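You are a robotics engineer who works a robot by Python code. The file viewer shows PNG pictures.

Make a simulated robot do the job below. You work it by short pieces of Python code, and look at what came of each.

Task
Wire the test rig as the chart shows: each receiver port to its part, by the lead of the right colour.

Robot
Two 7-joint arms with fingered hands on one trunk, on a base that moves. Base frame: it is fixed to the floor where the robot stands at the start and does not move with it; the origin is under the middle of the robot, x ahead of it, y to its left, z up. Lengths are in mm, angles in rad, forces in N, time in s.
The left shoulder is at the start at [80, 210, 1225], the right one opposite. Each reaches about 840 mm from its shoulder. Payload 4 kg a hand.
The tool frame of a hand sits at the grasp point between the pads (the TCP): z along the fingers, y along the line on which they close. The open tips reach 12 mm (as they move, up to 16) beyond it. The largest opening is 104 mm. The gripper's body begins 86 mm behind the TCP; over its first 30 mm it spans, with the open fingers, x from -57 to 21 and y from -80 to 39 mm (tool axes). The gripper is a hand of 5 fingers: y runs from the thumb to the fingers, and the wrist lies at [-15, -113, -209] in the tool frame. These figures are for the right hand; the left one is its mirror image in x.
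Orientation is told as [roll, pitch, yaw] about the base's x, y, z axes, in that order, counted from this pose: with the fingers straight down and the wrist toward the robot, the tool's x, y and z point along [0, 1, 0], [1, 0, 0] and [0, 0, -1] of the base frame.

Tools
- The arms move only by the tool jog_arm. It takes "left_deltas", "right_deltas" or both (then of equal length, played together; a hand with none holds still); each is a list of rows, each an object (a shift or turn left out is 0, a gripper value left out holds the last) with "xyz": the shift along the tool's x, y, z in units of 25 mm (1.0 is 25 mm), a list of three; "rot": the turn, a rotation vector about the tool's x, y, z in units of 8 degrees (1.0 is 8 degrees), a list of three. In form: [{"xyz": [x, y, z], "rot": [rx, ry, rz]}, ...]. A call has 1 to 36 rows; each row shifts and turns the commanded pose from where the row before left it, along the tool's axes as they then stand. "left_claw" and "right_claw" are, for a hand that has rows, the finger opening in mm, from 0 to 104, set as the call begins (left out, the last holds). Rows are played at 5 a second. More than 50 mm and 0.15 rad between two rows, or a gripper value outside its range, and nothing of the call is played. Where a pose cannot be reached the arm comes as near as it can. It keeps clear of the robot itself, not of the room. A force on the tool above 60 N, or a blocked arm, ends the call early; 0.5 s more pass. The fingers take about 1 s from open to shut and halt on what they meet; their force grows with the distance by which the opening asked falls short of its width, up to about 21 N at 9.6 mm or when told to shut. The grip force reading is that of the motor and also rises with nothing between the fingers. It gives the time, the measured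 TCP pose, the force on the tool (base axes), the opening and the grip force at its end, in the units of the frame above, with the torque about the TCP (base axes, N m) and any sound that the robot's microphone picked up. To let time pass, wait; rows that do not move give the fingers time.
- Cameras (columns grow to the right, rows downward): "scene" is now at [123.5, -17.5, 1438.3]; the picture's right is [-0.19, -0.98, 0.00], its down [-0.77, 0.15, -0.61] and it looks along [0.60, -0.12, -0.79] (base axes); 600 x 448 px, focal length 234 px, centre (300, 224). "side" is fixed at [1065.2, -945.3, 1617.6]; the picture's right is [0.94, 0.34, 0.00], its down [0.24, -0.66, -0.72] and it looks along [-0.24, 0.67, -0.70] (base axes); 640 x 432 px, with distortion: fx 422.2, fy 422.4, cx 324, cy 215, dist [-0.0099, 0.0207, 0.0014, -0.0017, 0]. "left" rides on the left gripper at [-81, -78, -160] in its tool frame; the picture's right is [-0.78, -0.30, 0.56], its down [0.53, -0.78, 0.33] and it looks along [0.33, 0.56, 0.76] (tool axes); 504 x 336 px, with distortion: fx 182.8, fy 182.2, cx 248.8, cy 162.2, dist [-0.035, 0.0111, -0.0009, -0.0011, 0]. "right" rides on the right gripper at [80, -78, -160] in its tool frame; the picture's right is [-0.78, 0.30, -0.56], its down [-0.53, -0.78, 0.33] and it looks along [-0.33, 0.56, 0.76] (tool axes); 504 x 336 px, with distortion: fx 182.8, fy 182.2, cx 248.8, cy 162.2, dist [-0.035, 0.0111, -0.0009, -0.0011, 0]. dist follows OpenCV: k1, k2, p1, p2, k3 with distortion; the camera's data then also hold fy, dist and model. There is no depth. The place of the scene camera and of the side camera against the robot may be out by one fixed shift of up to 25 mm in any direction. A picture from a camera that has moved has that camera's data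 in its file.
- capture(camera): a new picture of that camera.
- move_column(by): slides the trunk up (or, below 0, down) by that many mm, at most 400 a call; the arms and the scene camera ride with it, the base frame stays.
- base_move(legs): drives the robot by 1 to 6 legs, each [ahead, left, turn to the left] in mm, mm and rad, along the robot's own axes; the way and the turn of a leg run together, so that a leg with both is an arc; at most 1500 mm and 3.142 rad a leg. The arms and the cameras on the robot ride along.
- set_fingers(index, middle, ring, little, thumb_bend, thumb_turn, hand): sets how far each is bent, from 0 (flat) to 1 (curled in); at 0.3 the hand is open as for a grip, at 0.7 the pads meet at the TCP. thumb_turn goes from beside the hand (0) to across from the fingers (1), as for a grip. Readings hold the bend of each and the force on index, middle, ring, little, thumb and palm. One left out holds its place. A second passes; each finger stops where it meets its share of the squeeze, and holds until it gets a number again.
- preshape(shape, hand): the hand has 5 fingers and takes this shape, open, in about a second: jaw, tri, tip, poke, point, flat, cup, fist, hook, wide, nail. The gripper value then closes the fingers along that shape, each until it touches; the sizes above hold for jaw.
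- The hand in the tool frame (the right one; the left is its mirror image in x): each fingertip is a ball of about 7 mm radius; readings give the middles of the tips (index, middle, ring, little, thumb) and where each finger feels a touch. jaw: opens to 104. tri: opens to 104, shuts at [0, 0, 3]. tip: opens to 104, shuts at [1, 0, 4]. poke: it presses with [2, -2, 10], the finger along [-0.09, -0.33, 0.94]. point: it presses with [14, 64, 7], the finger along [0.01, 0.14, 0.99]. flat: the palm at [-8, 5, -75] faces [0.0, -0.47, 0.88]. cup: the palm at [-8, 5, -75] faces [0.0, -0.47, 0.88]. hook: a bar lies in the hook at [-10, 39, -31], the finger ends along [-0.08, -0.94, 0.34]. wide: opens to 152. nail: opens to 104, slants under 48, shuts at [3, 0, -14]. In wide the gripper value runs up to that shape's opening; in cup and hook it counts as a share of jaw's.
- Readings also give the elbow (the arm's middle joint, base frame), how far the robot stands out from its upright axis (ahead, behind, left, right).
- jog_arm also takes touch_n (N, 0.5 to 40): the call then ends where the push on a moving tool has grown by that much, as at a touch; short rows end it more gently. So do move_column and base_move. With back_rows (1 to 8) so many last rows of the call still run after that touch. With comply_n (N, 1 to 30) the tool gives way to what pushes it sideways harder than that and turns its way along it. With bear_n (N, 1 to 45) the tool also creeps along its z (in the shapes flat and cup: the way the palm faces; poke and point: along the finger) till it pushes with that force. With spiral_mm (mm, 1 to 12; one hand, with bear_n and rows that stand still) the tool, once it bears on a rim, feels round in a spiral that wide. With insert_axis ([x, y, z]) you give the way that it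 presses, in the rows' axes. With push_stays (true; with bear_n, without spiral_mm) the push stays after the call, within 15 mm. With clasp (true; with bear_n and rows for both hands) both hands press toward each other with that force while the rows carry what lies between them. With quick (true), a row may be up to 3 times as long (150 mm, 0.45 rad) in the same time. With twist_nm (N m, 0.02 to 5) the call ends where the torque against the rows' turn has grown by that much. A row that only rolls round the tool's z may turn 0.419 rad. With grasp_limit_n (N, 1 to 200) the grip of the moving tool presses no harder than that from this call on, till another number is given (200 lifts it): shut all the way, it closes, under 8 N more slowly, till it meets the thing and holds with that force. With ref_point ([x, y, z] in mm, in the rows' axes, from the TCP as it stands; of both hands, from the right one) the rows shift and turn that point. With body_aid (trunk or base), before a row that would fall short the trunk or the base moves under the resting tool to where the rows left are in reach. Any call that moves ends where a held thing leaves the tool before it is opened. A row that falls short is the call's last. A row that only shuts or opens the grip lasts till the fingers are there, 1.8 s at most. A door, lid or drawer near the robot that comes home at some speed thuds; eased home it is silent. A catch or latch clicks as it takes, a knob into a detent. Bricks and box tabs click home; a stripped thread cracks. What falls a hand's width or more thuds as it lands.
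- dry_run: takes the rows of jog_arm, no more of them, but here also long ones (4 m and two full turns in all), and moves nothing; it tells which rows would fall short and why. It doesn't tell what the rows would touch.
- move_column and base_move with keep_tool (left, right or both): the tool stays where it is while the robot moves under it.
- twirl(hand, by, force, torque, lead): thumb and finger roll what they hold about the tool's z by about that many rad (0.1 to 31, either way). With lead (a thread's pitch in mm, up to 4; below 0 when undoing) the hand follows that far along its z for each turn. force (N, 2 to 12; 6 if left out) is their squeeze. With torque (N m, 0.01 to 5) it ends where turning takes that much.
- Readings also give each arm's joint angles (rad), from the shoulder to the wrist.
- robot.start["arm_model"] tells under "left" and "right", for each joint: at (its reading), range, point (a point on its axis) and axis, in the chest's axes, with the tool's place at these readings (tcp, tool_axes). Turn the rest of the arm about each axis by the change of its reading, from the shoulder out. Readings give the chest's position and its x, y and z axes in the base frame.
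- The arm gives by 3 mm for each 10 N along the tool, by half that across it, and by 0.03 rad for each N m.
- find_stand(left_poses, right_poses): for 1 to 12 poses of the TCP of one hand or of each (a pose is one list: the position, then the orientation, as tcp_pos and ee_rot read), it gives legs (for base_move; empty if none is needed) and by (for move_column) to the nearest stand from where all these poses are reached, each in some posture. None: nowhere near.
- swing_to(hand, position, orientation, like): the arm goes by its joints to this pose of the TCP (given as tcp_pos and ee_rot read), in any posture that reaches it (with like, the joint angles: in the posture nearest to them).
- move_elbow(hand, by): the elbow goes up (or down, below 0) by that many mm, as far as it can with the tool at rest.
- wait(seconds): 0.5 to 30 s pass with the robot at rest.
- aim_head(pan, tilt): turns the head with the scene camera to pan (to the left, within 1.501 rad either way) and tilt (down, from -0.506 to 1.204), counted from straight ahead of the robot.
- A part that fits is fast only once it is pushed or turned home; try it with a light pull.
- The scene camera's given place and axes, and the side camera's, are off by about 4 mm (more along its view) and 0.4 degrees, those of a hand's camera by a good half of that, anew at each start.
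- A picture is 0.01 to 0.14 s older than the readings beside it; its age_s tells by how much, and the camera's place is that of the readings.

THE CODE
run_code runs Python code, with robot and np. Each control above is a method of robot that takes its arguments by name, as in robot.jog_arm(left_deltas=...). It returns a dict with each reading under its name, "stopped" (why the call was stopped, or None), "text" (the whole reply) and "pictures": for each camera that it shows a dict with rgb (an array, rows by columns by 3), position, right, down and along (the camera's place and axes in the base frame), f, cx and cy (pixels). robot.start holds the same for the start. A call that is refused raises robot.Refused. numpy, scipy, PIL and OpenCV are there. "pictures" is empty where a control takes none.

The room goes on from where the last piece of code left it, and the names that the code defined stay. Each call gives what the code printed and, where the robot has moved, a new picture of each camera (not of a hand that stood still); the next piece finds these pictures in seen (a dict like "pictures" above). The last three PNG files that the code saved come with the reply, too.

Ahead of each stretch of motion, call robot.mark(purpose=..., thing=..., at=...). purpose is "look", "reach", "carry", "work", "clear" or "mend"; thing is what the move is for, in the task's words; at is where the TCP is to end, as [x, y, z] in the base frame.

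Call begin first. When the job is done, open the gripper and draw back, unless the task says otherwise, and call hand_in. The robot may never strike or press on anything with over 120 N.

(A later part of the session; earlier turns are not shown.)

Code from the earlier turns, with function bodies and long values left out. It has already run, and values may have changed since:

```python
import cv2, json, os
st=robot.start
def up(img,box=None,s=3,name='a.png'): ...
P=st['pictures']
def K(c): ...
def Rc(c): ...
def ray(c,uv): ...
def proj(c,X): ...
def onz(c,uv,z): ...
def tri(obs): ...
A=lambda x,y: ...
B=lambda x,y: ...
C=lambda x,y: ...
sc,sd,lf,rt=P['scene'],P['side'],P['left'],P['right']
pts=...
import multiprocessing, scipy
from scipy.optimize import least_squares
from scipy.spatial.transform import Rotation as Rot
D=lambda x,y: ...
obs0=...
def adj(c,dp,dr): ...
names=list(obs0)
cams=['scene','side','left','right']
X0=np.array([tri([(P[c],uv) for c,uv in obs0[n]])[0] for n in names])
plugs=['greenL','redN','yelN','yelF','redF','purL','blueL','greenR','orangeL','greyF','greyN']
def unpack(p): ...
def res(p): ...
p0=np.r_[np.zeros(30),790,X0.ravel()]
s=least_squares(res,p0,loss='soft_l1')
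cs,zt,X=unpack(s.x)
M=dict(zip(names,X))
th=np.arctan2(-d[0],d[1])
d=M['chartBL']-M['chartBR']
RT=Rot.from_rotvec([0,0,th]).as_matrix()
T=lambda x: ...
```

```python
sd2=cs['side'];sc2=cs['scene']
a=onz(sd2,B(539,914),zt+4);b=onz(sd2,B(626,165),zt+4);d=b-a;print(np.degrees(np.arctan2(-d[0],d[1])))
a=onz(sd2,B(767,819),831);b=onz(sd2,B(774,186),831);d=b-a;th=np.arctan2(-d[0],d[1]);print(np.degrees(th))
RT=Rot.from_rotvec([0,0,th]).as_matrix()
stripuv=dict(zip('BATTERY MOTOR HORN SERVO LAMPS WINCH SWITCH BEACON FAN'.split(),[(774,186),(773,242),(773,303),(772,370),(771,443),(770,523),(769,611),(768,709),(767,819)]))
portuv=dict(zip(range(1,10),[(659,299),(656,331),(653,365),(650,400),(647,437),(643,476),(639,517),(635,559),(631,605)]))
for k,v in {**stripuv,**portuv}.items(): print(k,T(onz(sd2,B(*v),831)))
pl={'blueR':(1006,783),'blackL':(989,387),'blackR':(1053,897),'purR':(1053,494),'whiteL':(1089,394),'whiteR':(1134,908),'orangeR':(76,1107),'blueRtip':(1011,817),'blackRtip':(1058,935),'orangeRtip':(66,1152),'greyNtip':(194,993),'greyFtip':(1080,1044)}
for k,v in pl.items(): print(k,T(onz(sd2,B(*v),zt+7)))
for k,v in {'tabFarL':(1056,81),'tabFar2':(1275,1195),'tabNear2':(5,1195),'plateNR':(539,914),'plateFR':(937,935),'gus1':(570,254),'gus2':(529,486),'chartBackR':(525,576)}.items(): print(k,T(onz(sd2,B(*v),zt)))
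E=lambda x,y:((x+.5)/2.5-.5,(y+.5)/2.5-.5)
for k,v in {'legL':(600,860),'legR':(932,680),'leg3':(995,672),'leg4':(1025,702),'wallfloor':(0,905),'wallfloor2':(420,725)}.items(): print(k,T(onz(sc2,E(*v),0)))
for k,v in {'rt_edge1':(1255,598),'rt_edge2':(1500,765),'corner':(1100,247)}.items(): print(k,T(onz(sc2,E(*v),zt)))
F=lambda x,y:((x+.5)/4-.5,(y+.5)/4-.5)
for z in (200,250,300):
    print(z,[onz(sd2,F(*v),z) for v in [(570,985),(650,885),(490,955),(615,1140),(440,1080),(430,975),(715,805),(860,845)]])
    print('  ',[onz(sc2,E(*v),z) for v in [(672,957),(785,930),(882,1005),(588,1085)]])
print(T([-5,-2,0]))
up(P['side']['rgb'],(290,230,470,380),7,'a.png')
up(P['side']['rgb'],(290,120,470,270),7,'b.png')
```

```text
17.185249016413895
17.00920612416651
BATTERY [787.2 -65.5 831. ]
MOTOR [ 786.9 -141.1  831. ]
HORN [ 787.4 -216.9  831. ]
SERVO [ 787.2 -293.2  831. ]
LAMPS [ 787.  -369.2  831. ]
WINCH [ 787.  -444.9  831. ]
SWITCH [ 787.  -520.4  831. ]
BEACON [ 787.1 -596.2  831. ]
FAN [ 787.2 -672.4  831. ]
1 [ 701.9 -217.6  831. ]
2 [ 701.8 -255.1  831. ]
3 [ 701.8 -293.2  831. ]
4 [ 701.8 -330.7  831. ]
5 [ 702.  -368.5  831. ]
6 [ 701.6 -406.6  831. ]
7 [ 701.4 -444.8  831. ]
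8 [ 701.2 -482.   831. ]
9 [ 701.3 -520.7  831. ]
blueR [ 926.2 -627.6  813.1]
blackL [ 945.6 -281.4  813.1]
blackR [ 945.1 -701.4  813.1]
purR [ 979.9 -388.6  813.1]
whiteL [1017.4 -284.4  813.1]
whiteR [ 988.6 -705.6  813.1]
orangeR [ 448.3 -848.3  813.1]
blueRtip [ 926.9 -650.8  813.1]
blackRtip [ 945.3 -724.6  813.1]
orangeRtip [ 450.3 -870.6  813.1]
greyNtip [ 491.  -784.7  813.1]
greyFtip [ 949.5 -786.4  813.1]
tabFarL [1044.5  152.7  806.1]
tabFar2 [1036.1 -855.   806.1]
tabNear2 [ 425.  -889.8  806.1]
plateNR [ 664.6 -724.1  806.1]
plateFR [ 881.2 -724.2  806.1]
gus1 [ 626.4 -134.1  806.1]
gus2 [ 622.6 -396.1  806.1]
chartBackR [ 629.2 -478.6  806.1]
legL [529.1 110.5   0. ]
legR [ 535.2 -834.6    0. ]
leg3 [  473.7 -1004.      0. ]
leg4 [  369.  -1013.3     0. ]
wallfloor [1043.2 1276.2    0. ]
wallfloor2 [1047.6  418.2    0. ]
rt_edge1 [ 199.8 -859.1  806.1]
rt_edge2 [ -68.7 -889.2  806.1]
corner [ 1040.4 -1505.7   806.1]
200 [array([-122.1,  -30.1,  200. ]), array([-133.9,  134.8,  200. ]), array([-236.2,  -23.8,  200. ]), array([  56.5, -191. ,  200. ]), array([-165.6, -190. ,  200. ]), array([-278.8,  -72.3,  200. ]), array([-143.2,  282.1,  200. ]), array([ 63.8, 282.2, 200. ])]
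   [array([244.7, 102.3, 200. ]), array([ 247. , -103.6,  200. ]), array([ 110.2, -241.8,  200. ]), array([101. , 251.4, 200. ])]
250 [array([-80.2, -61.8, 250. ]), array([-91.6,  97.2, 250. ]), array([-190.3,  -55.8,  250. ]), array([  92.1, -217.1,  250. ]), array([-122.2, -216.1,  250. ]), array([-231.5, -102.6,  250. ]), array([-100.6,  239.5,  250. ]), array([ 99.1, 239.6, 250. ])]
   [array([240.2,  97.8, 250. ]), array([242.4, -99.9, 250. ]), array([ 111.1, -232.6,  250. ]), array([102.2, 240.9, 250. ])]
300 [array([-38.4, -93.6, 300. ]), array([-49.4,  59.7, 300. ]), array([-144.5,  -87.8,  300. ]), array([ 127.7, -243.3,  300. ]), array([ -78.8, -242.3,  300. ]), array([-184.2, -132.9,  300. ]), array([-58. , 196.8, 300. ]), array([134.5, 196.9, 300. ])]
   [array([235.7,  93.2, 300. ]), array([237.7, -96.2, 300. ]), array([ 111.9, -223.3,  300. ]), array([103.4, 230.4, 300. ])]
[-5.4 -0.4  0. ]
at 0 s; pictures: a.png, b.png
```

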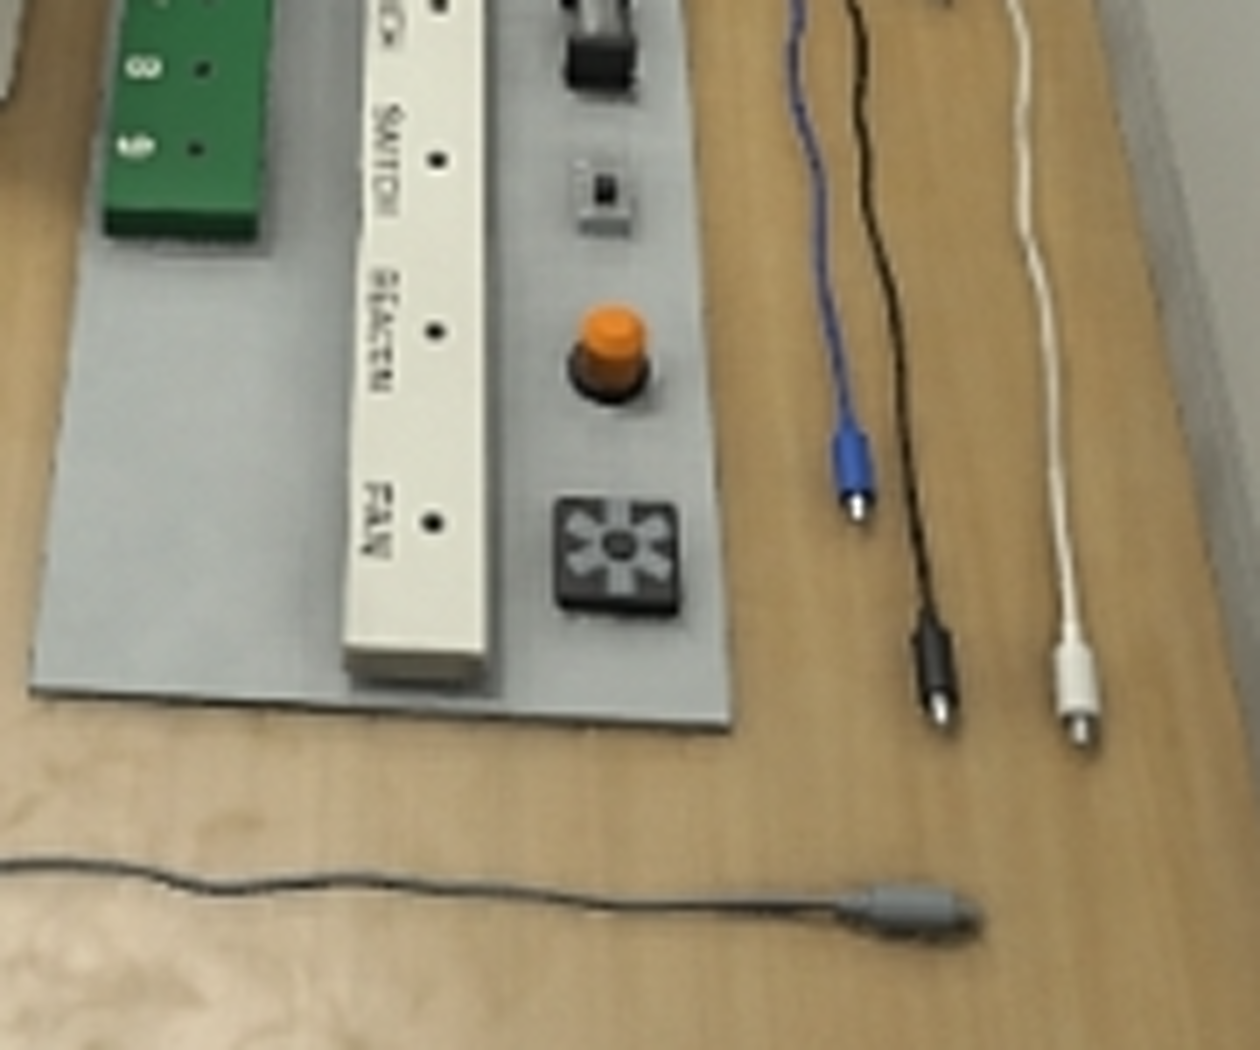

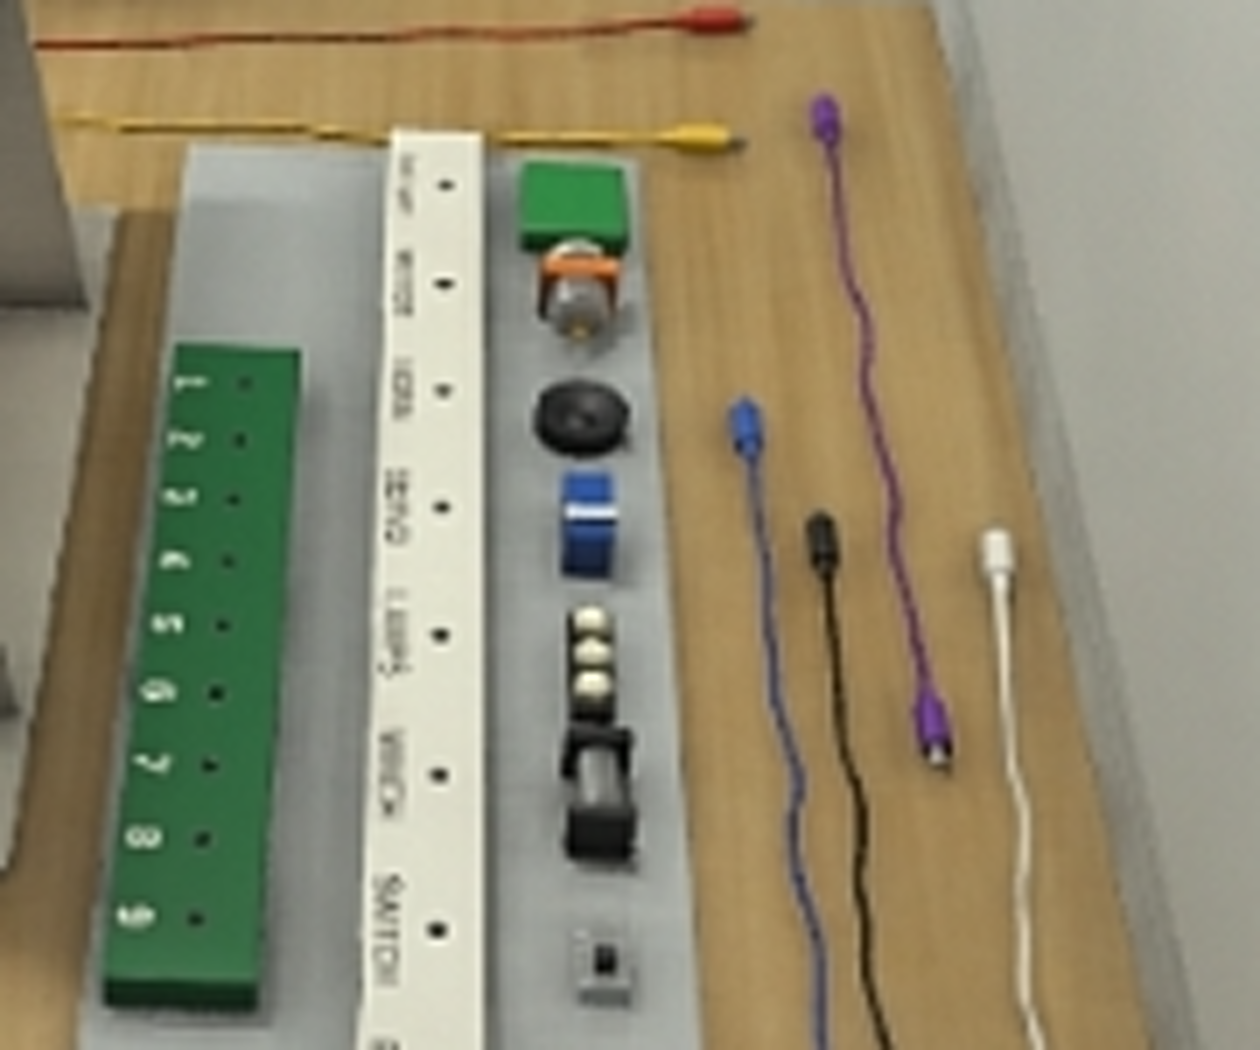

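```python
np.set_printoptions(precision=2,suppress=True,linewidth=170)
AM=st['arm_model']
R0=np.array([[0,1,0],[1,0,0],[0,0,-1.]]).T
def rpy2R(r): return Rot.from_euler('xyz',r).as_matrix()@R0
def R2rpy(R): return Rot.from_matrix(R@R0.T).as_euler('xyz')
def rod(ax,a):
    x,y,z=ax;c,s=np.cos(a),np.sin(a);C_=1-c
    return np.array([[c+x*x*C_,x*y*C_-z*s,x*z*C_+y*s],[y*x*C_+z*s,c+y*y*C_,y*z*C_-x*s],[z*x*C_-y*s,z*y*C_+x*s,c+z*z*C_]])
for h in AM:
    m=AM[h]
    # zero pose
    R=np.eye(3);t=np.zeros(3)
    print(h)
    for i in range(7):
        ax=np.array(m['axis'][i]);ax/=np.linalg.norm(ax);p=np.array(m['point'][i])
        print(i,R@p+t,R@ax)
        Ri=rod(ax,-m['at'][i]);t=R@(p-Ri@p)+t;R=R@Ri
    print('tcp',R@np.array(m['tcp'])+t,R@np.array(m['tool_axes']).T)
r=robot.dry_run(right_deltas=[{'xyz':[0,2,-2],'rot':[0,0,1]}]*4)
print(r)
```

```text
left
0 [ 76.7 210.3  70.2] [-0.  0.  1.]
1 [ 76.9 210.3   0.2] [ 0. -1.  0.]
2 [ 77.17 210.24 -89.76] [-0.  0.  1.]
3 [  57.7   210.26 -299.78] [ 0. -1.  0.]
4 [  77.92  210.2  -395.73] [-0.  0.  1.]
5 [  78.39  210.14 -599.68] [-0. -1.  0.]
6 [  78.54  210.13 -669.63] [-0.  0.  1.]
tcp [  43.66  195.11 -835.17] [[ 0.   0.8 -0.6]
 [ 1.  -0.  -0. ]
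 [-0.  -0.6 -0.8]]
right
0 [  76.7 -209.7   70.3] [ 0. -0. -1.]
1 [  76.89 -209.69    0.3 ] [ 0. -1.  0.]
2 [  77.13 -209.69  -89.66] [ 0. -0. -1.]
3 [  57.61 -209.79 -299.66] [ 0. -1.  0.]
4 [  77.76 -209.83 -395.6 ] [ 0. -0. -1.]
5 [  78.3  -209.89 -599.65] [ 0. -1.  0.]
6 [  78.4  -209.87 -669.67] [ 0. -0. -1.]
tcp [  43.56 -194.92 -835.14] [[-0.   0.8 -0.6]
 [ 1.  -0.  -0. ]
 [-0.  -0.6 -0.8]]
{'stopped': None, 'text': 'every row is in reach\nright fingertips at the last pose, as now bent (base frame): [[704.0, -316.0, 1265.0], [695.0, -331.0, 1264.0], [686.0, -345.0, 1268.0], [677.0, -357.0, 1287.0], [601.0, -259.0, 1266.0]]', 'every row is in reach': '', 'right fingertips at the last pose, as now bent (base frame)': [[704.0, -316.0, 1265.0], [695.0, -331.0, 1264.0], [686.0, -345.0, 1268.0], [677.0, -357.0, 1287.0], [601.0, -259.0, 1266.0]], 'pictures': {}}
at 0 s; pictures: scene, side
```

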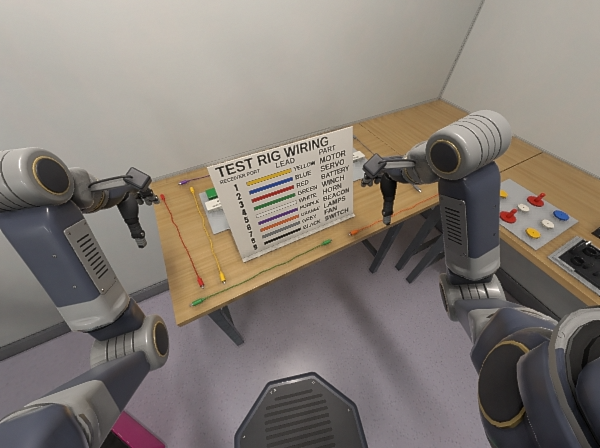

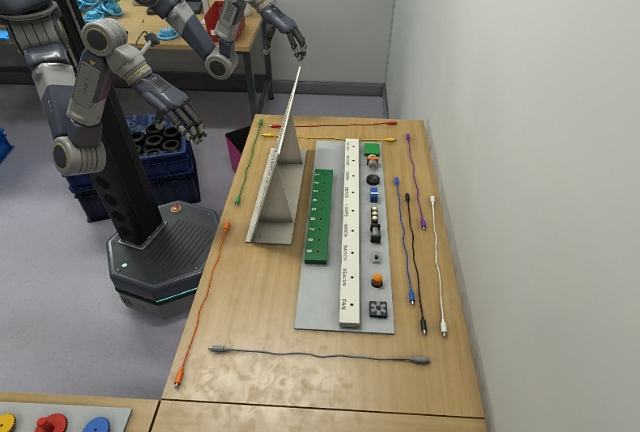

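```python
lib = r'''
import numpy as np
from scipy.spatial.transform import Rotation as Rot
def Rz(a):
    a=np.asarray(a,float);c,s=np.cos(a),np.sin(a);o=np.zeros_like(a);l=o+1
    return np.stack([np.stack([c,-s,o],-1),np.stack([s,c,o],-1),np.stack([o,o,l],-1)],-2)
def Ry(a):
    a=np.asarray(a,float);c,s=np.cos(a),np.sin(a);o=np.zeros_like(a);l=o+1
    return np.stack([np.stack([c,o,s],-1),np.stack([o,l,o],-1),np.stack([-s,o,c],-1)],-2)
SG={'left':1.,'right':-1.}
LIM=np.array([[-1.8675,1.8675],[-1.15192,2.16421],[-2.56563,2.56563],[0.03491,2.56563],[-2.86234,2.86234],[-2.00713,2.00713],[-3.00197,3.00197]])
ca,sa=0.7962,0.605
RTOOL=np.array([[0,ca,-sa],[1,0,0],[0,-sa,-ca]])
def ptool(h): return np.array([-35.3,-15.*SG[h],-235.4])
def stand(x,y,hd,z): return (np.array([x,y,z],float),Rz(hd))
def shoulder(h,S): return S[0]+S[1]@np.array([77.,210*SG[h],0])
def fk(h,q,S):
    q=np.asarray(q,float);g=SG[h]
    sh=shoulder(h,S)
    R3=S[1]@Rz(g*q[...,0])@Ry(-q[...,1])@Rz(g*q[...,2])
    el=sh+R3@np.array([-20.,0,-300])
    R4=R3@Ry(-q[...,3]);wr=el+R4@np.array([20.,0,-300])
    R5=R4@Rz(g*q[...,4]);R7=R5@Ry(-q[...,5])@Rz(g*q[...,6])
    return dict(sh=sh+0*el,el=el,wr=wr,p=wr+R7@ptool(h),R=R7@RTOOL,ea=R3[...,:,1],wa=R5[...,:,1],R3=R3,R4=R4)
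LL=np.hypot(20,300);DA=np.arctan2(20,300)
def zyz(Rm,g,sgn):
    b=sgn*np.arccos(np.clip(Rm[...,2,2],-1,1))
    a=np.arctan2(sgn*Rm[...,1,2],sgn*Rm[...,0,2]);c=np.arctan2(sgn*Rm[...,2,1],-sgn*Rm[...,2,0])
    return np.stack([g*a,-b,g*c],-1)
def ik(h,p,R,S,sw,s1=-1,s2=1):
    """sw: swivel (0 elbow down, + outward). s1=-1: q2>0; s2=1: q6<0"""
    sw=np.asarray(sw,float);g=SG[h];sh=shoulder(h,S)
    R7=R@RTOOL.T;wr=p-R7@ptool(h);d=wr-sh;L=np.linalg.norm(d)
    if L>2*LL-0.5: return None
    n=d/L;be=np.arccos(L/2/LL);q4=2*be-2*DA
    out=S[1][:,1]*g
    v=out-n*(out@n);v/=np.linalg.norm(v);u=np.cross(v,n)*g*(-1)
    e=np.cos(sw)[...,None]*u+np.sin(sw)[...,None]*v
    a=be-DA
    z3=-(np.cos(a)*n+np.sin(a)*e);x3=np.sin(a)*n-np.cos(a)*e
    R3=np.stack([x3,np.cross(z3,x3),z3],-1)
    qa=zyz(S[1].T@R3,g,s1)
    R4=R3@Ry(-q4)
    qb=zyz(np.swapaxes(R4,-1,-2)@R7,g,s2)
    return np.concatenate([qa,np.full(sw.shape+(1,),q4),qb],-1)
def jmargin(q): return np.minimum(q-LIM[:,0],LIM[:,1]-q).min(-1)
def swivel(h,q,S):
    f=fk(h,q,S);g=SG[h];d=f['wr']-f['sh'];n=d/np.linalg.norm(d)
    out=S[1][:,1]*g;v=out-n*(out@n);v/=np.linalg.norm(v);u=np.cross(v,n)*g*(-1)
    e=f['el']-f['sh'];return np.arctan2(e@v,e@u)
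'''
open('kin.py','w').write(lib);exec(lib)
def Sfrom(r,table=True):
    p=np.array(r['chest position']);Rr=np.array(r['chest axes']).T
    u,s_,vt=np.linalg.svd(Rr);Rr=u@vt
    return (RT.T@p,RT.T@Rr) if table else (p,Rr)
S0=Sfrom(st,False)
for h in ('left','right'):
    q=st[h+'_joint angles'];f=fk(h,q,S0)
    print(f['p'],st[h+'_tcp_pos'],f['el'],st[h+'_elbow'],R2rpy(f['R']))
    sw=swivel(h,q,S0);print(sw,ik(h,f['p'],f['R'],S0,np.array([sw])),q)
```

```text
[ 500.56  245.36 1056.13] [503.4, 245.8, 1057.4] [264.94 253.21 991.15] [266.6, 254.2, 989.5] [-0.    0.01 -0.  ]
3.0687587731017967 [[ 0.23  0.75 -0.07  1.91  0.16 -2.01 -0.04]] [0.227, 0.752, -0.073, 1.909, 0.161, -2.012, -0.04]
[ 456.35 -249.88 1066.4 ] [457.9, -249.1, 1066.7] [ 233.02 -361.71 1013.49] [233.9, -362.2, 1018.1] [-0.    0.01  0.  ]
2.650657744335019 [[ 0.72  0.85 -0.61  2.06  0.59 -2.01  0.33]] [0.724, 0.85, -0.607, 2.065, 0.586, -2.014, 0.333]
at 0 s; pictures: none, as the robot has not moved
```

```python
lib=lib.replace("u=np.cross(v,n)*g*(-1)","u=np.cross(v,n)*g");open('kin.py','w').write(lib);exec(lib)
ZT=805.;WALL=1050.
# chart as prism in x-z extruded along y
CH=np.array([[513,ZT],[634,ZT],[624,1098],[617,1098]],float);CY=(-483,-61)
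def d_chart(Pn):
    xz=Pn[...,[0,2]];dm=np.full(Pn.shape[:-1],1e9);ins=np.ones(Pn.shape[:-1],bool)
    for i in range(4):
        a,b=CH[i],CH[(i+1)%4];e=b-a;t=np.clip(((xz-a)@e)/(e@e),0,1)
        dm=np.minimum(dm,np.linalg.norm(xz-a-t[...,None]*e,axis=-1))
        ins&=(e[0]*(xz[...,1]-a[1])-e[1]*(xz[...,0]-a[0]))>=0
    dy=np.maximum(CY[0]-Pn[...,1],Pn[...,1]-CY[1]);dm=np.where(ins,-dm,dm)
    return np.where((dm<0)&(dy<0),np.maximum(dm,dy),np.hypot(np.maximum(dm,0),np.maximum(dy,0)))
def d_box(Pn,lo,hi):
    q=np.maximum(np.array(lo)-Pn,Pn-np.array(hi))
    return np.linalg.norm(np.maximum(q,0),axis=-1)+np.minimum(q.max(-1),0)
def d_big(Pn):
    return np.minimum(np.minimum(d_chart(Pn),WALL-Pn[...,0]),d_box(Pn,[425,-1500,760],[1045,152,ZT]))
def arm_spheres(f):
    Ps=[];rs=[]
    for t in np.linspace(0,.85,6): Ps.append(f['sh']+(f['el']-f['sh'])*t);rs.append(62-14*t)
    for t in (-25,0,25): Ps.append(f['el']+f['ea']*t);rs.append(48)
    for t in np.linspace(.15,.85,7): Ps.append(f['el']+(f['wr']-f['el'])*t);rs.append(48)
    for t in (-25,0,25): Ps.append(f['wr']+f['wa']*t);rs.append(42)
    return np.stack(Ps,-2),np.array(rs,float)
HS=[((-15,-113+.605*t,-209+.796*t),r) for t,r in((35,42),(65,40),(90,36))]+[((84,-83,-168),25),((45,-85,-180),14)]
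HS+=[((x,y,z),16) for x in(-42,-17,7) for y,z in((-22,-105),(5,-83),(30,-62))]
HS+=[((0,-35,-85),20),((0,-42,-55),14),((0,-35,-25),10),((0,-18,2),8),((1,18,3),7),((4,33,-8),8),((8,45,-27),10),((-11,16,-20),9),((-28,15,-23),9),((-42,13,-34),9)]
HP=np.array([a for a,b in HS],float);HR=np.array([b for a,b in HS],float)
def hand_spheres(h,p,R):
    Q=HP*np.array([1 if h=='right' else -1,1,1]);return p+Q@R.T,HR
def d_body(Pn,S):
    L_=(Pn-S[0])@S[1]
    return np.minimum(d_box(L_,[-200,-90,-1200],[-70,90,100]),d_box(L_,[-100,-140,-150],[110,140,260]))
def Rgrip(h,a,y,al):
    """a: plug axis toward pin, y: tool y; al: angle"""
    a=np.array(a,float);y=np.array(y,float);y=y-a*(a@y);y/=np.linalg.norm(y);m=1 if h=='right' else -1
    at=np.array([-m*np.cos(al),0,np.sin(al)]);yt=np.array([0,1.,0])
    return np.array([a,y,np.cross(a,y)]).T@np.array([at,yt,np.cross(at,yt)])
def Rpick(h,az,al,phi=0):
    a=np.array([np.cos(az),np.sin(az),0]);y=np.cross([0,0,1],a)*(1 if h=='right' else -1)
    return Rgrip(h,a,y*np.cos(phi)+np.array([0,0,-1])*np.sin(phi),al)
def Rins(h,psi,al):
    g=-SG[h];return Rgrip(h,[0,0,-1],[np.cos(psi),g*np.sin(psi),0],al)
SW=np.radians(np.arange(-30,181,5.))
def scan(h,p,R,S,s1=-1,s2=1):
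    q=ik(h,p,R,S,SW,s1,s2)
    if q is None: return None
    f=fk(h,q,S);Pn,rs=arm_spheres(f)
    c=(d_big(Pn)-rs).min(-1);cb=(d_body(Pn[:,4:],S)-rs[4:]).min(-1)
    return q,np.minimum(c,cb+20),jmargin(q)
def rng(h,p,R,S,cl=20,jm=.08):
    out=[]
    for s2 in(1,-1):
        o=scan(h,p,R,S,-1,s2)
        if o is None: return 'far'
        q,c,j=o;ok=(c>cl)&(j>jm)
        if ok.any(): out.append('%s[%d..%d c%d]'%('+-'[s2<0],np.degrees(SW[ok][0]).round(),np.degrees(SW[ok][-1]).round(),c[ok].max()))
    return ' '.join(out) or 'none'
def hcl(h,p,R):
    Pn,rs=hand_spheres(h,p,R);return (np.minimum(d_chart(Pn),WALL-Pn[:,0])-rs).min()
rad=np.radians
PORT={i:np.array([701.8,-217.5-37.9*(i-1),831]) for i in range(1,10)}
STRIP={k:np.array([787.1,-65.5-75.85*i,831]) for i,k in enumerate(stripuv)}
al=rad(48)
for S_ in [(450,-370,0,1400),(480,-370,0,1400),(480,-370,0,1330),(450,-480,.3,1350)]:
    S=stand(*S_);print(S_)
    for i in (1,3,5,7,9):
        p=PORT[i]+[0,0,18]
        print(i,[(ps,int(hcl('right',p,Rins('right',rad(ps),al))),rng('right',p,Rins('right',rad(ps),al),S)) for ps in (15,30,45,60)])
    for k in ('BATTERY','HORN','LAMPS','SWITCH','FAN'):
        p=STRIP[k]+[0,0,18]
        for h in('left','right'): print(k,h,[(ps,int(hcl(h,p,Rins(h,rad(ps),al))),rng(h,p,Rins(h,rad(ps),al),S)) for ps in (0,20,40,60)])
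```

```text
0, 136, '+[-30..95 c96] -[-30..105 c105]')]
BATTERY right [(0, 24, 'none'), (20, 74, '+[115..180 c50] -[115..180 c54]'), (40, 104, '+[95..175 c66] -[95..175 c66]'), (60, 136, 'far')]
HORN left [(0, 24, 'none'), (20, 74, '+[65..70 c27] -[65..80 c36]'), (40, 104, '+[50..85 c70] -[50..95 c80]'), (60, 136, '+[55..100 c103] -[55..110 c116]')]
HORN right [(0, 24, 'none'), (20, 74, '+[85..150 c54] -[90..150 c57]'), (40, 104, '+[50..150 c104] -[50..150 c104]'), (60, 136, '+[50..150 c113] -[50..150 c113]')]
LAMPS left [(0, 24, 'none'), (20, 74, '+[100..100 c22] -[100..100 c22]'), (40, 104, '+[85..95 c51] -[85..115 c88]'), (60, 136, '+[80..105 c87] -[80..130 c131]')]
LAMPS right [(0, 27, 'none'), (20, 74, '+[40..105 c78] -[40..105 c78]'), (40, 104, '+[-5..95 c130] -[-5..115 c130]'), (60, 136, '+[5..105 c130] -[5..130 c132]')]
SWITCH left [(0, 24, 'none'), (20, 74, '+[105..150 c53] -[105..150 c57]'), (40, 104, '+[95..150 c102] -[95..150 c102]'), (60, 137, '+[80..150 c113] -[80..150 c113]')]
SWITCH right [(0, 92, 'none'), (20, 125, '+[35..70 c130] -[35..80 c133]'), (40, 139, '+[-30..85 c131] -[-30..95 c133]'), (60, 145, '+[-30..100 c132] -[-30..110 c132]')]
FAN left [(0, 45, 'none'), (20, 80, '+[115..180 c54] -[115..180 c55]'), (40, 133, '+[95..175 c68] -[95..175 c68]'), (60, 152, 'far')]
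FAN right [(0, 207, '+[45..50 c131] -[45..60 c133]'), (20, 193, '+[-30..65 c132] -[-30..80 c134]'), (40, 177, '+[-30..80 c134] -[-30..95 c135]'), (60, 152, '+[-30..95 c129] -[-30..105 c129]')]
(480, -370, 0, 1400)
1 [(15, -22, 'none'), (30, 3, 'none'), (45, 27, '+[80..150 c49] -[110..150 c41]'), (60, 51, '+[60..150 c94] -[60..150 c95]')]
3 [(15, -22, 'none'), (30, 3, 'none'), (45, 27, '+[55..120 c51] -[55..120 c51]'), (60, 51, '+[35..110 c95] -[35..130 c95]')]
5 [(15, -16, 'none'), (30, 3, 'none'), (45, 27, '+[55..75 c81] -[55..75 c81]'), (60, 51, '+[35..105 c115] -[35..110 c115]')]
7 [(15, 7, 'none'), (30, 29, 'none'), (45, 46, '+[50..60 c128] -[50..60 c128]'), (60, 51, '+[30..90 c130] -[30..90 c130]')]
9 [(15, 57, 'none'), (30, 61, 'none'), (45, 66, '+[45..65 c130] -[45..65 c130]'), (60, 71, '+[-30..85 c132] -[-30..85 c132]')]
BATTERY left [(0, 65, '-[55..55 c98]'), (20, 97, '+[-10..65 c119] -[-10..70 c122]'), (40, 130, '+[10..80 c131] -[10..85 c135]'), (60, 136, '+[25..95 c127] -[25..100 c127]')]
BATTERY right [(0, 24, 'none'), (20, 74, '+[105..180 c57] -[105..170 c58]'), (40, 104, '+[90..175 c72] -[90..175 c72]'), (60, 136, 'far')]
HORN left [(0, 24, 'none'), (20, 74, '+[60..65 c27] -[60..65 c27]'), (40, 104, '+[45..85 c78] -[45..90 c84]'), (60, 136, '+[50..100 c119] -[50..105 c125]')]
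HORN right [(0, 24, 'none'), (20, 74, '+[80..120 c59] -[85..150 c59]'), (40, 104, '+[50..150 c103] -[50..150 c107]'), (60, 136, '+[45..150 c117] -[45..150 c117]')]
LAMPS left [(0, 24, 'none'), (20, 74, 'none'), (40, 104, '+[80..95 c62] -[80..110 c91]'), (60, 136, '+[75..105 c104] -[75..125 c131]')]
LAMPS right [(0, 27, 'none'), (20, 74, '+[50..85 c79] -[50..85 c79]'), (40, 104, '+[25..95 c130] -[25..110 c130]'), (60, 136, '+[5..105 c130] -[5..125 c132]')]
SWITCH left [(0, 24, 'none'), (20, 74, '+[105..120 c59] -[105..150 c59]'), (40, 104, '+[90..150 c103] -[90..150 c103]'), (60, 137, '+[75..150 c117] -[75..150 c117]')]
SWITCH right [(0, 92, 'none'), (20, 125, '+[45..65 c130] -[45..65 c130]'), (40, 139, '+[-30..85 c132] -[-30..90 c133]'), (60, 145, '+[-25..100 c132] -[-25..105 c132]')]
FAN left [(0, 45, 'none'), (20, 80, '+[110..180 c58] -[110..170 c59]'), (40, 133, '+[90..175 c73] -[90..175 c73]'), (60, 152, 'far')]
FAN right [(0, 207, '-[55..55 c133]'), (20, 193, '+[-30..65 c133] -[-30..70 c133]'), (40, 177, '+[-30..80 c134] -[-30..85 c135]'), (60, 152, '+[-30..95 c130] -[-30..100 c130]')]
(480, -370, 0, 1330)
1 [(15, -22, 'none'), (30, 3, 'none'), (45, 27, '+[75..135 c56] -[75..150 c56]'), (60, 51, '+[55..150 c103] -[55..150 c103]')]
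3 [(15, -22, 'none'), (30, 3, 'none'), (45, 27, '+[55..120 c57] -[95..120 c57]'), (60, 51, '+[35..130 c101] -[35..130 c101]')]
5 [(15, -16, 'none'), (30, 3, 'none'), (45, 27, '+[60..80 c71] -[60..80 c71]'), (60, 51, '+[35..110 c117] -[35..110 c117]')]
7 [(15, 7, 'none'), (30, 29, 'none'), (45, 46, '+[55..65 c127] -[55..65 c127]'), (60, 51, '+[40..95 c128] -[40..95 c128]')]
9 [(15, 57, 'none'), (30, 61, 'none'), (45, 66, '+[55..70 c129] -[55..70 c129]'), (60, 71, '+[40..85 c130] -[40..85 c130]')]
BATTERY left [(0, 65, 'none'), (20, 97, '+[45..70 c131] -[45..75 c132]'), (40, 130, '+[10..85 c132] -[10..90 c133]'), (60, 136, '+[25..100 c129] -[25..100 c129]')]
BATTERY right [(0, 24, 'none'), (20, 74, '+[90..150 c60]'), (40, 104, '+[80..170 c104] -[80..170 c104]'), (60, 136, '+[65..165 c95] -[65..165 c95]')]
HORN left [(0, 24, 'none'), (20, 74, '+[55..70 c35] -[55..70 c35]'), (40, 104, '+[40..90 c88] -[40..90 c88]'), (60, 136, '+[45..105 c126] -[45..105 c126]')]
HORN right [(0, 24, 'none'), (20, 74, '+[75..135 c61] -[105..150 c61]'), (40, 104, '+[45..145 c121] -[80..145 c121]'), (60, 136, '+[35..150 c132] -[35..150 c132]')]
LAMPS left [(0, 24, 'none'), (20, 74, 'none'), (40, 104, '+[75..100 c75] -[75..110 c94]'), (60, 136, '+[75..110 c109] -[75..125 c132]')]
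LAMPS right [(0, 27, 'none'), (20, 74, '+[55..85 c65] -[65..80 c61]'), (40, 104, '+[30..115 c128] -[30..115 c130]'), (60, 136, '+[5..110 c129] -[5..125 c132]')]
SWITCH left [(0, 24, 'none'), (20, 74, '+[100..135 c61] -[105..150 c61]'), (40, 104, '+[90..145 c109] -[90..145 c112]'), (60, 137, '+[75..150 c132] -[75..150 c132]')]
SWITCH right [(0, 92, 'none'), (20, 125, '+[55..70 c128] -[55..70 c128]'), (40, 139, '+[-25..90 c130] -[-25..90 c130]'), (60, 145, '+[-20..105 c131] -[-20..105 c131]')]
FAN left [(0, 45, 'none'), (20, 80, '+[100..150 c60]'), (40, 133, '+[85..170 c105] -[85..170 c105]'), (60, 152, '+[65..165 c96] -[65..165 c96]')]
FAN right [(0, 207, 'none'), (20, 193, '+[45..70 c131] -[45..75 c132]'), (40, 177, '+[-30..85 c132] -[-30..90 c133]'), (60, 152, '+[0..100 c132] -[0..100 c132]')]
(450, -480, 0.3, 1350)
1 [(15, -22, 'none'), (30, 3, 'none'), (45, 27, '+[55..130 c57] -[55..155 c57]'), (60, 51, '+[30..150 c104] -[30..150 c104]')]
3 [(15, -22, 'none'), (30, 3, 'none'), (45, 27, '+[45..120 c56] -[60..135 c56]'), (60, 51, '+[30..135 c100] -[30..135 c100]')]
5 [(15, -16, 'none'), (30, 3, 'none'), (45, 27, '+[65..90 c72] -[75..85 c61]'), (60, 51, '+[35..115 c116] -[35..115 c116]')]
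7 [(15, 7, 'none'), (30, 29, 'none'), (45, 46, 'none'), (60, 51, '+[45..85 c127] -[45..85 c127]')]
9 [(15, 57, 'none'), (30, 61, 'none'), (45, 66, 'none'), (60, 71, '+[55..65 c128] -[55..65 c128]')]
BATTERY left [(0, 65, '+[15..75 c65] -[15..100 c68]'), (20, 97, '+[45..85 c45] -[45..110 c53]'), (40, 130, 'far'), (60, 136, 'far')]
BATTERY right [(0, 24, 'none'), (20, 74, '+[80..140 c60] -[80..80 c25]'), (40, 104, '+[65..165 c90] -[115..165 c90]'), (60, 136, 'far')]
HORN left [(0, 24, 'none'), (20, 74, 'none'), (40, 104, '-[105..120 c38]'), (60, 136, '+[95..110 c39] -[95..130 c65]')]
HORN right [(0, 24, 'none'), (20, 74, '+[50..125 c60] -[80..140 c60]'), (40, 104, '+[20..150 c123] -[55..150 c123]'), (60, 136, '+[10..145 c131] -[10..145 c131]')]
LAMPS left [(0, 24, 'none'), (20, 74, 'none'), (40, 104, '-[110..125 c50]'), (60, 136, '+[105..115 c46] -[105..135 c90]')]
LAMPS right [(0, 27, 'none'), (20, 74, '+[60..100 c81] -[70..100 c81]'), (40, 104, '+[30..110 c129] -[30..110 c127]'), (60, 136, '+[-15..125 c128] -[-15..125 c132]')]
SWITCH left [(0, 24, 'none'), (20, 74, '+[130..145 c47] -[125..145 c47]'), (40, 104, '+[115..145 c88] -[115..145 c88]'), (60, 137, '+[110..120 c47] -[110..150 c111]')]
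SWITCH right [(0, 92, 'none'), (20, 125, 'none'), (40, 139, '+[50..75 c129] -[50..75 c129]'), (60, 145, '+[-30..90 c130] -[-30..95 c131]')]
FAN left [(0, 45, 'none'), (20, 80, '+[135..175 c54] -[135..175 c56]'), (40, 133, '+[125..170 c93] -[125..170 c93]'), (60, 152, '+[115..170 c77] -[115..170 c77]')]
FAN right [(0, 207, 'none'), (20, 193, 'none'), (40, 177, '+[55..65 c132] -[55..65 c132]'), (60, 152, '+[-30..80 c132] -[-30..80 c132]')]
at 0 s; pictures: none, as the robot has not moved
```

```python
robot.mark(purpose='reach',thing='yellow lead',at=(RT@np.array([912,10,813])).round().tolist())
r=robot.preshape(shape='tip',hand='right')
r=robot.preshape(shape='tip',hand='left')
print(r['text'])
def cap(c): 
    o=robot.capture(camera=c);return o['pictures'][c]
s1=cap('side');up(s1['rgb'],(120,40,220,150),9,'a.png')
s2=cap('right');up(s2['rgb'],(180,100,400,290),5,'b.png')
s3=cap('scene');up(s3['rgb'],(345,140,445,235),9,'c.png')
```

```text
clock: 1.8
left_tcp_pos: [503.4, 245.9, 1057.3]
left_ee_rot: [0.0, 0.003, -0.001]
left_ft_force: [0.8, -0.4, -1.0]
left_torque: [-0.01, -0.01, 0.01]
left_grip_width: 103.5
left_finger_force: 0.1
left_shape: tip
left_bend: [0.31, 0.9, 0.92, 0.92, 0.3, 0.97]
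left_finger forces: [0.0, 0.0, 0.0, 0.0, 0.1, 0.0]
left_fingertips: [[-0.8, 57.9, 3.1], [9.4, -3.4, -42.0], [25.2, -7.6, -50.0], [35.8, -9.9, -55.8], [0.2, -58.9, 1.6]]
left_joint angles: [0.227, 0.752, -0.075, 1.908, 0.159, -2.012, -0.04]
left_elbow: [266.6, 254.2, 989.5]
right_tcp_pos: [458.0, -249.2, 1067.1]
right_ee_rot: [0.001, 0.002, 0.002]
right_ft_force: [1.0, 0.2, -0.4]
right_torque: [-0.02, 0.01, 0.01]
right_grip_width: 104.1
right_finger_force: 0.0
right_shape: tip
right_bend: [0.3, 0.93, 0.95, 0.96, 0.3, 0.97]
right_finger forces: [0.0, 0.0, 0.0, 0.0, 0.0, 0.0]
right_fingertips: [[0.0, 57.5, 2.2], [-9.4, -4.4, -46.7], [-25.0, -6.6, -55.3], [-36.3, -9.4, -61.4], [0.0, -59.9, 2.2]]
right_joint angles: [0.724, 0.852, -0.606, 2.063, 0.588, -2.014, 0.335]
right_elbow: [234.5, -359.7, 1014.6]
trunk travel left (down, up): [-600.0, 240.0]
robot x, y, heading: [-5.0, -2.2, 0.001]
stands out: [570.0, 270.0, 309.0, 430.0]
chest position: [3.4, -1.1, 1224.5]
chest axes: [[1.0, 0.0, -0.0025], [0.0, 1.0, 0.0002], [0.0025, -0.0002, 1.0]]
head pan, tilt: [-0.188, 0.906]
at 2 s; pictures: scene, side, a.png, b.png, c.png
```

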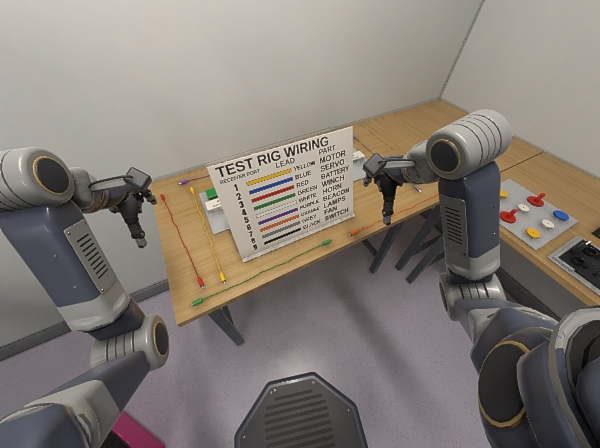

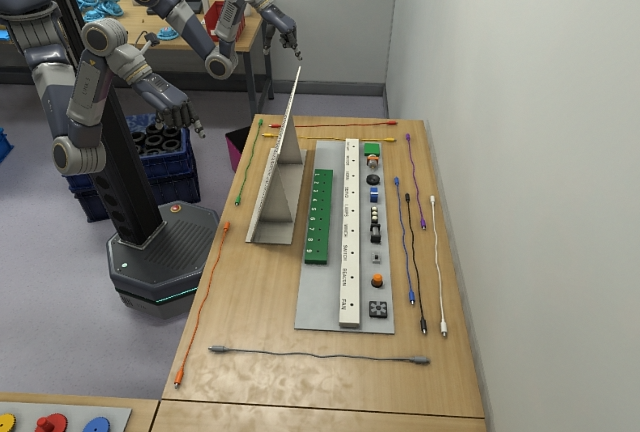

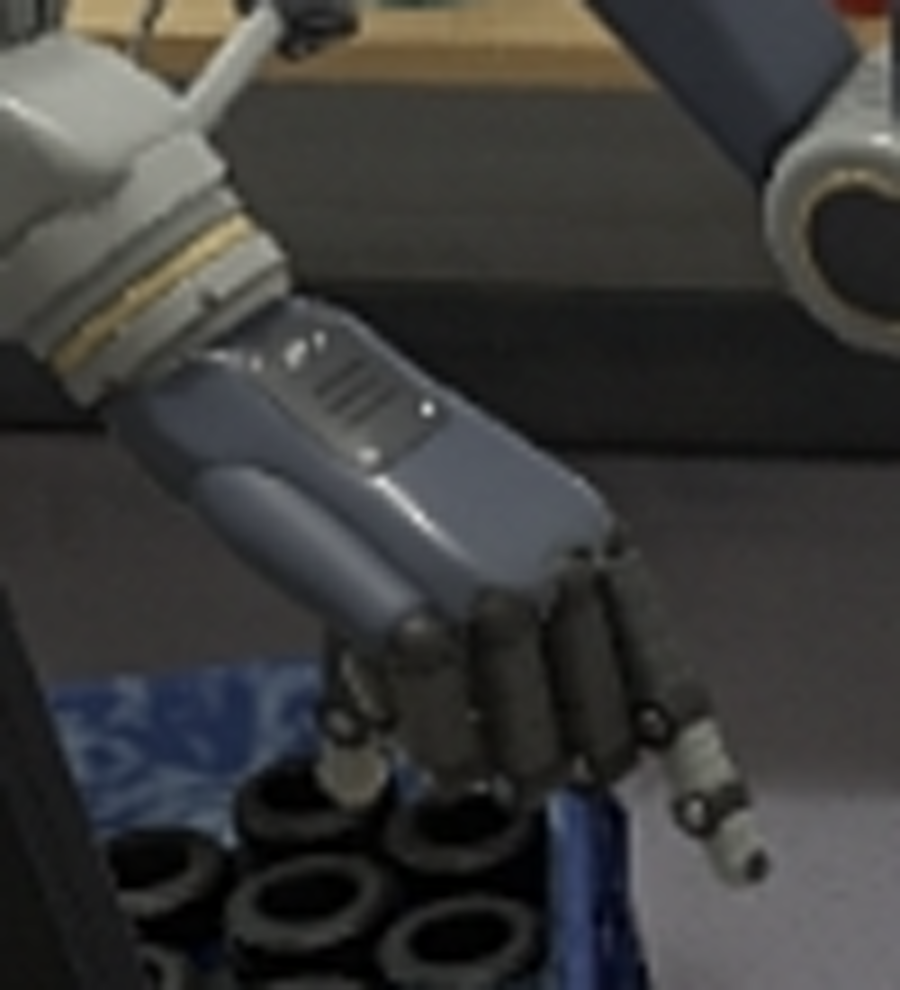

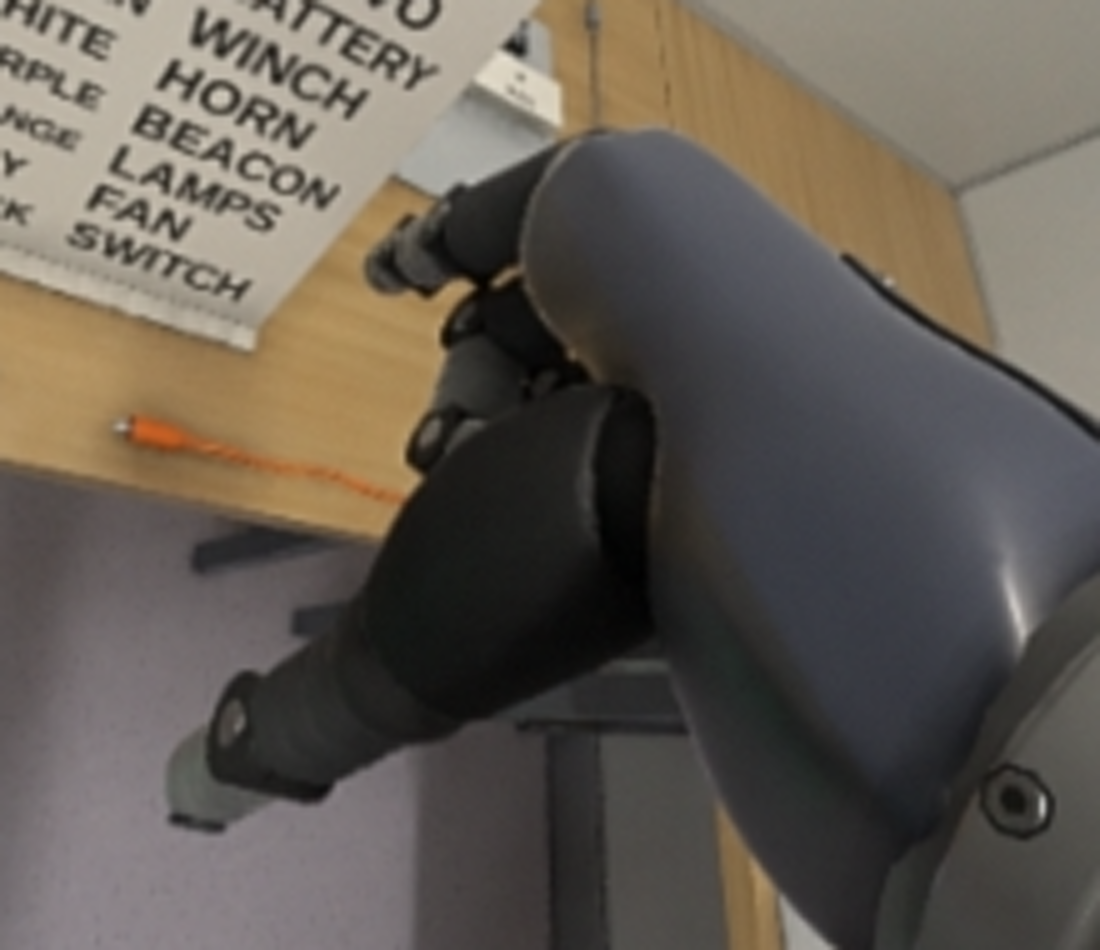

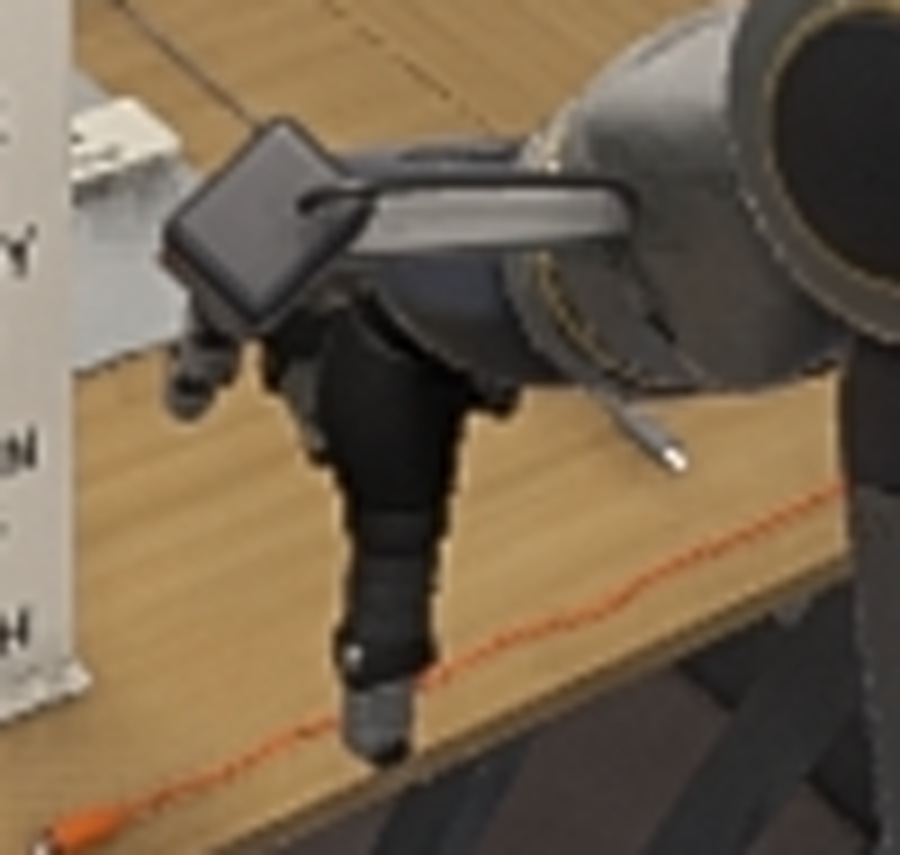

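```python
G=lambda x,y:(120+(x+.5)/9-.5,40+(y+.5)/9-.5)
H=lambda x,y:(345+(x+.5)/9-.5,140+(y+.5)/9-.5)
I_=lambda x,y:(180+(x+.5)/5-.5,100+(y+.5)/5-.5)
def pose(r,h): return np.array(r[h+'_tcp_pos']),rpy2R(r[h+'_ee_rot'])
def tips(r,h):
    p,R=pose(r,h);return p+np.array(r[h+'_fingertips'])@R.T
tr,tl=tips(r,'right'),tips(r,'left')
print(proj(cs['side'],tr[[0,4]]),G(738,860),G(354,778))
print(proj(cs['side'],tl[[0,4]]))
print(proj(cs['scene'],tr[[0,4]]),H(188,395),H(378,733))
print(proj(cs['scene'],tl[[0,4]]))
print(proj(s2,tr[[0,4]]),proj(cs['right'],tr[[0,4]]),I_(392,262),I_(208,790))
up(s1['rgb'],(250,15,320,75),12,'a.png');up(s3['rgb'],(115,165,185,255),10,'b.png')
p,R=pose(r,'right')
def ontool(c,uv,x):
    o,v=ray(c,uv);o=(o-p)@R;v=v@R;return o+v*(x-o[0])/v[0]
for n,uv,x in [('kL',(425,640),-46),('kR',(500,610),-28),('kM',(578,580),-9),('kI',(625,545),10),('pL',(450,765),-42),('pR',(525,775),-26),('pM',(605,760),-9),('pI',(665,722),5),('dI',(710,810),2),('tI',(738,862),0),('pe1',(215,490),-50),('pe2',(380,610),-50)]:
    print(n,ontool(cs['side'],G(*uv),x))
```

```text
[[201.08 137.41]
 [158.79 127.69]] (201.55555555555554, 135.11111111111111) (158.88888888888889, 126.0)
[[300.03  59.86]
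 [266.36  53.48]]
[[366.13 185.49]
 [386.31 222.83]] (365.44444444444446, 183.44444444444446) (386.55555555555554, 221.0)
[[155.35 202.15]
 [143.26 243.28]]
[[259.46 156.48]
 [224.7  256.42]] [[257.77 155.21]
 [222.81 254.27]] (258.0, 152.0) (221.2, 257.6)
kL [-46.    21.27 -86.33]
kR [-28.    29.97 -86.42]
kM [ -9.    39.27 -86.28]
kI [ 10.    40.18 -86.03]
pL [-42.    14.31 -47.88]
pR [-26.    22.25 -37.3 ]
pM [ -9.    33.67 -34.2 ]
pI [  5.    43.58 -39.38]
dI [  2.    53.59 -17.25]
tI [ 0.   60.21 -4.21]
pe1 [ -50.    -24.25 -118.76]
pe2 [-50.    14.13 -95.05]
at 2 s; pictures: a.png, b.png
```

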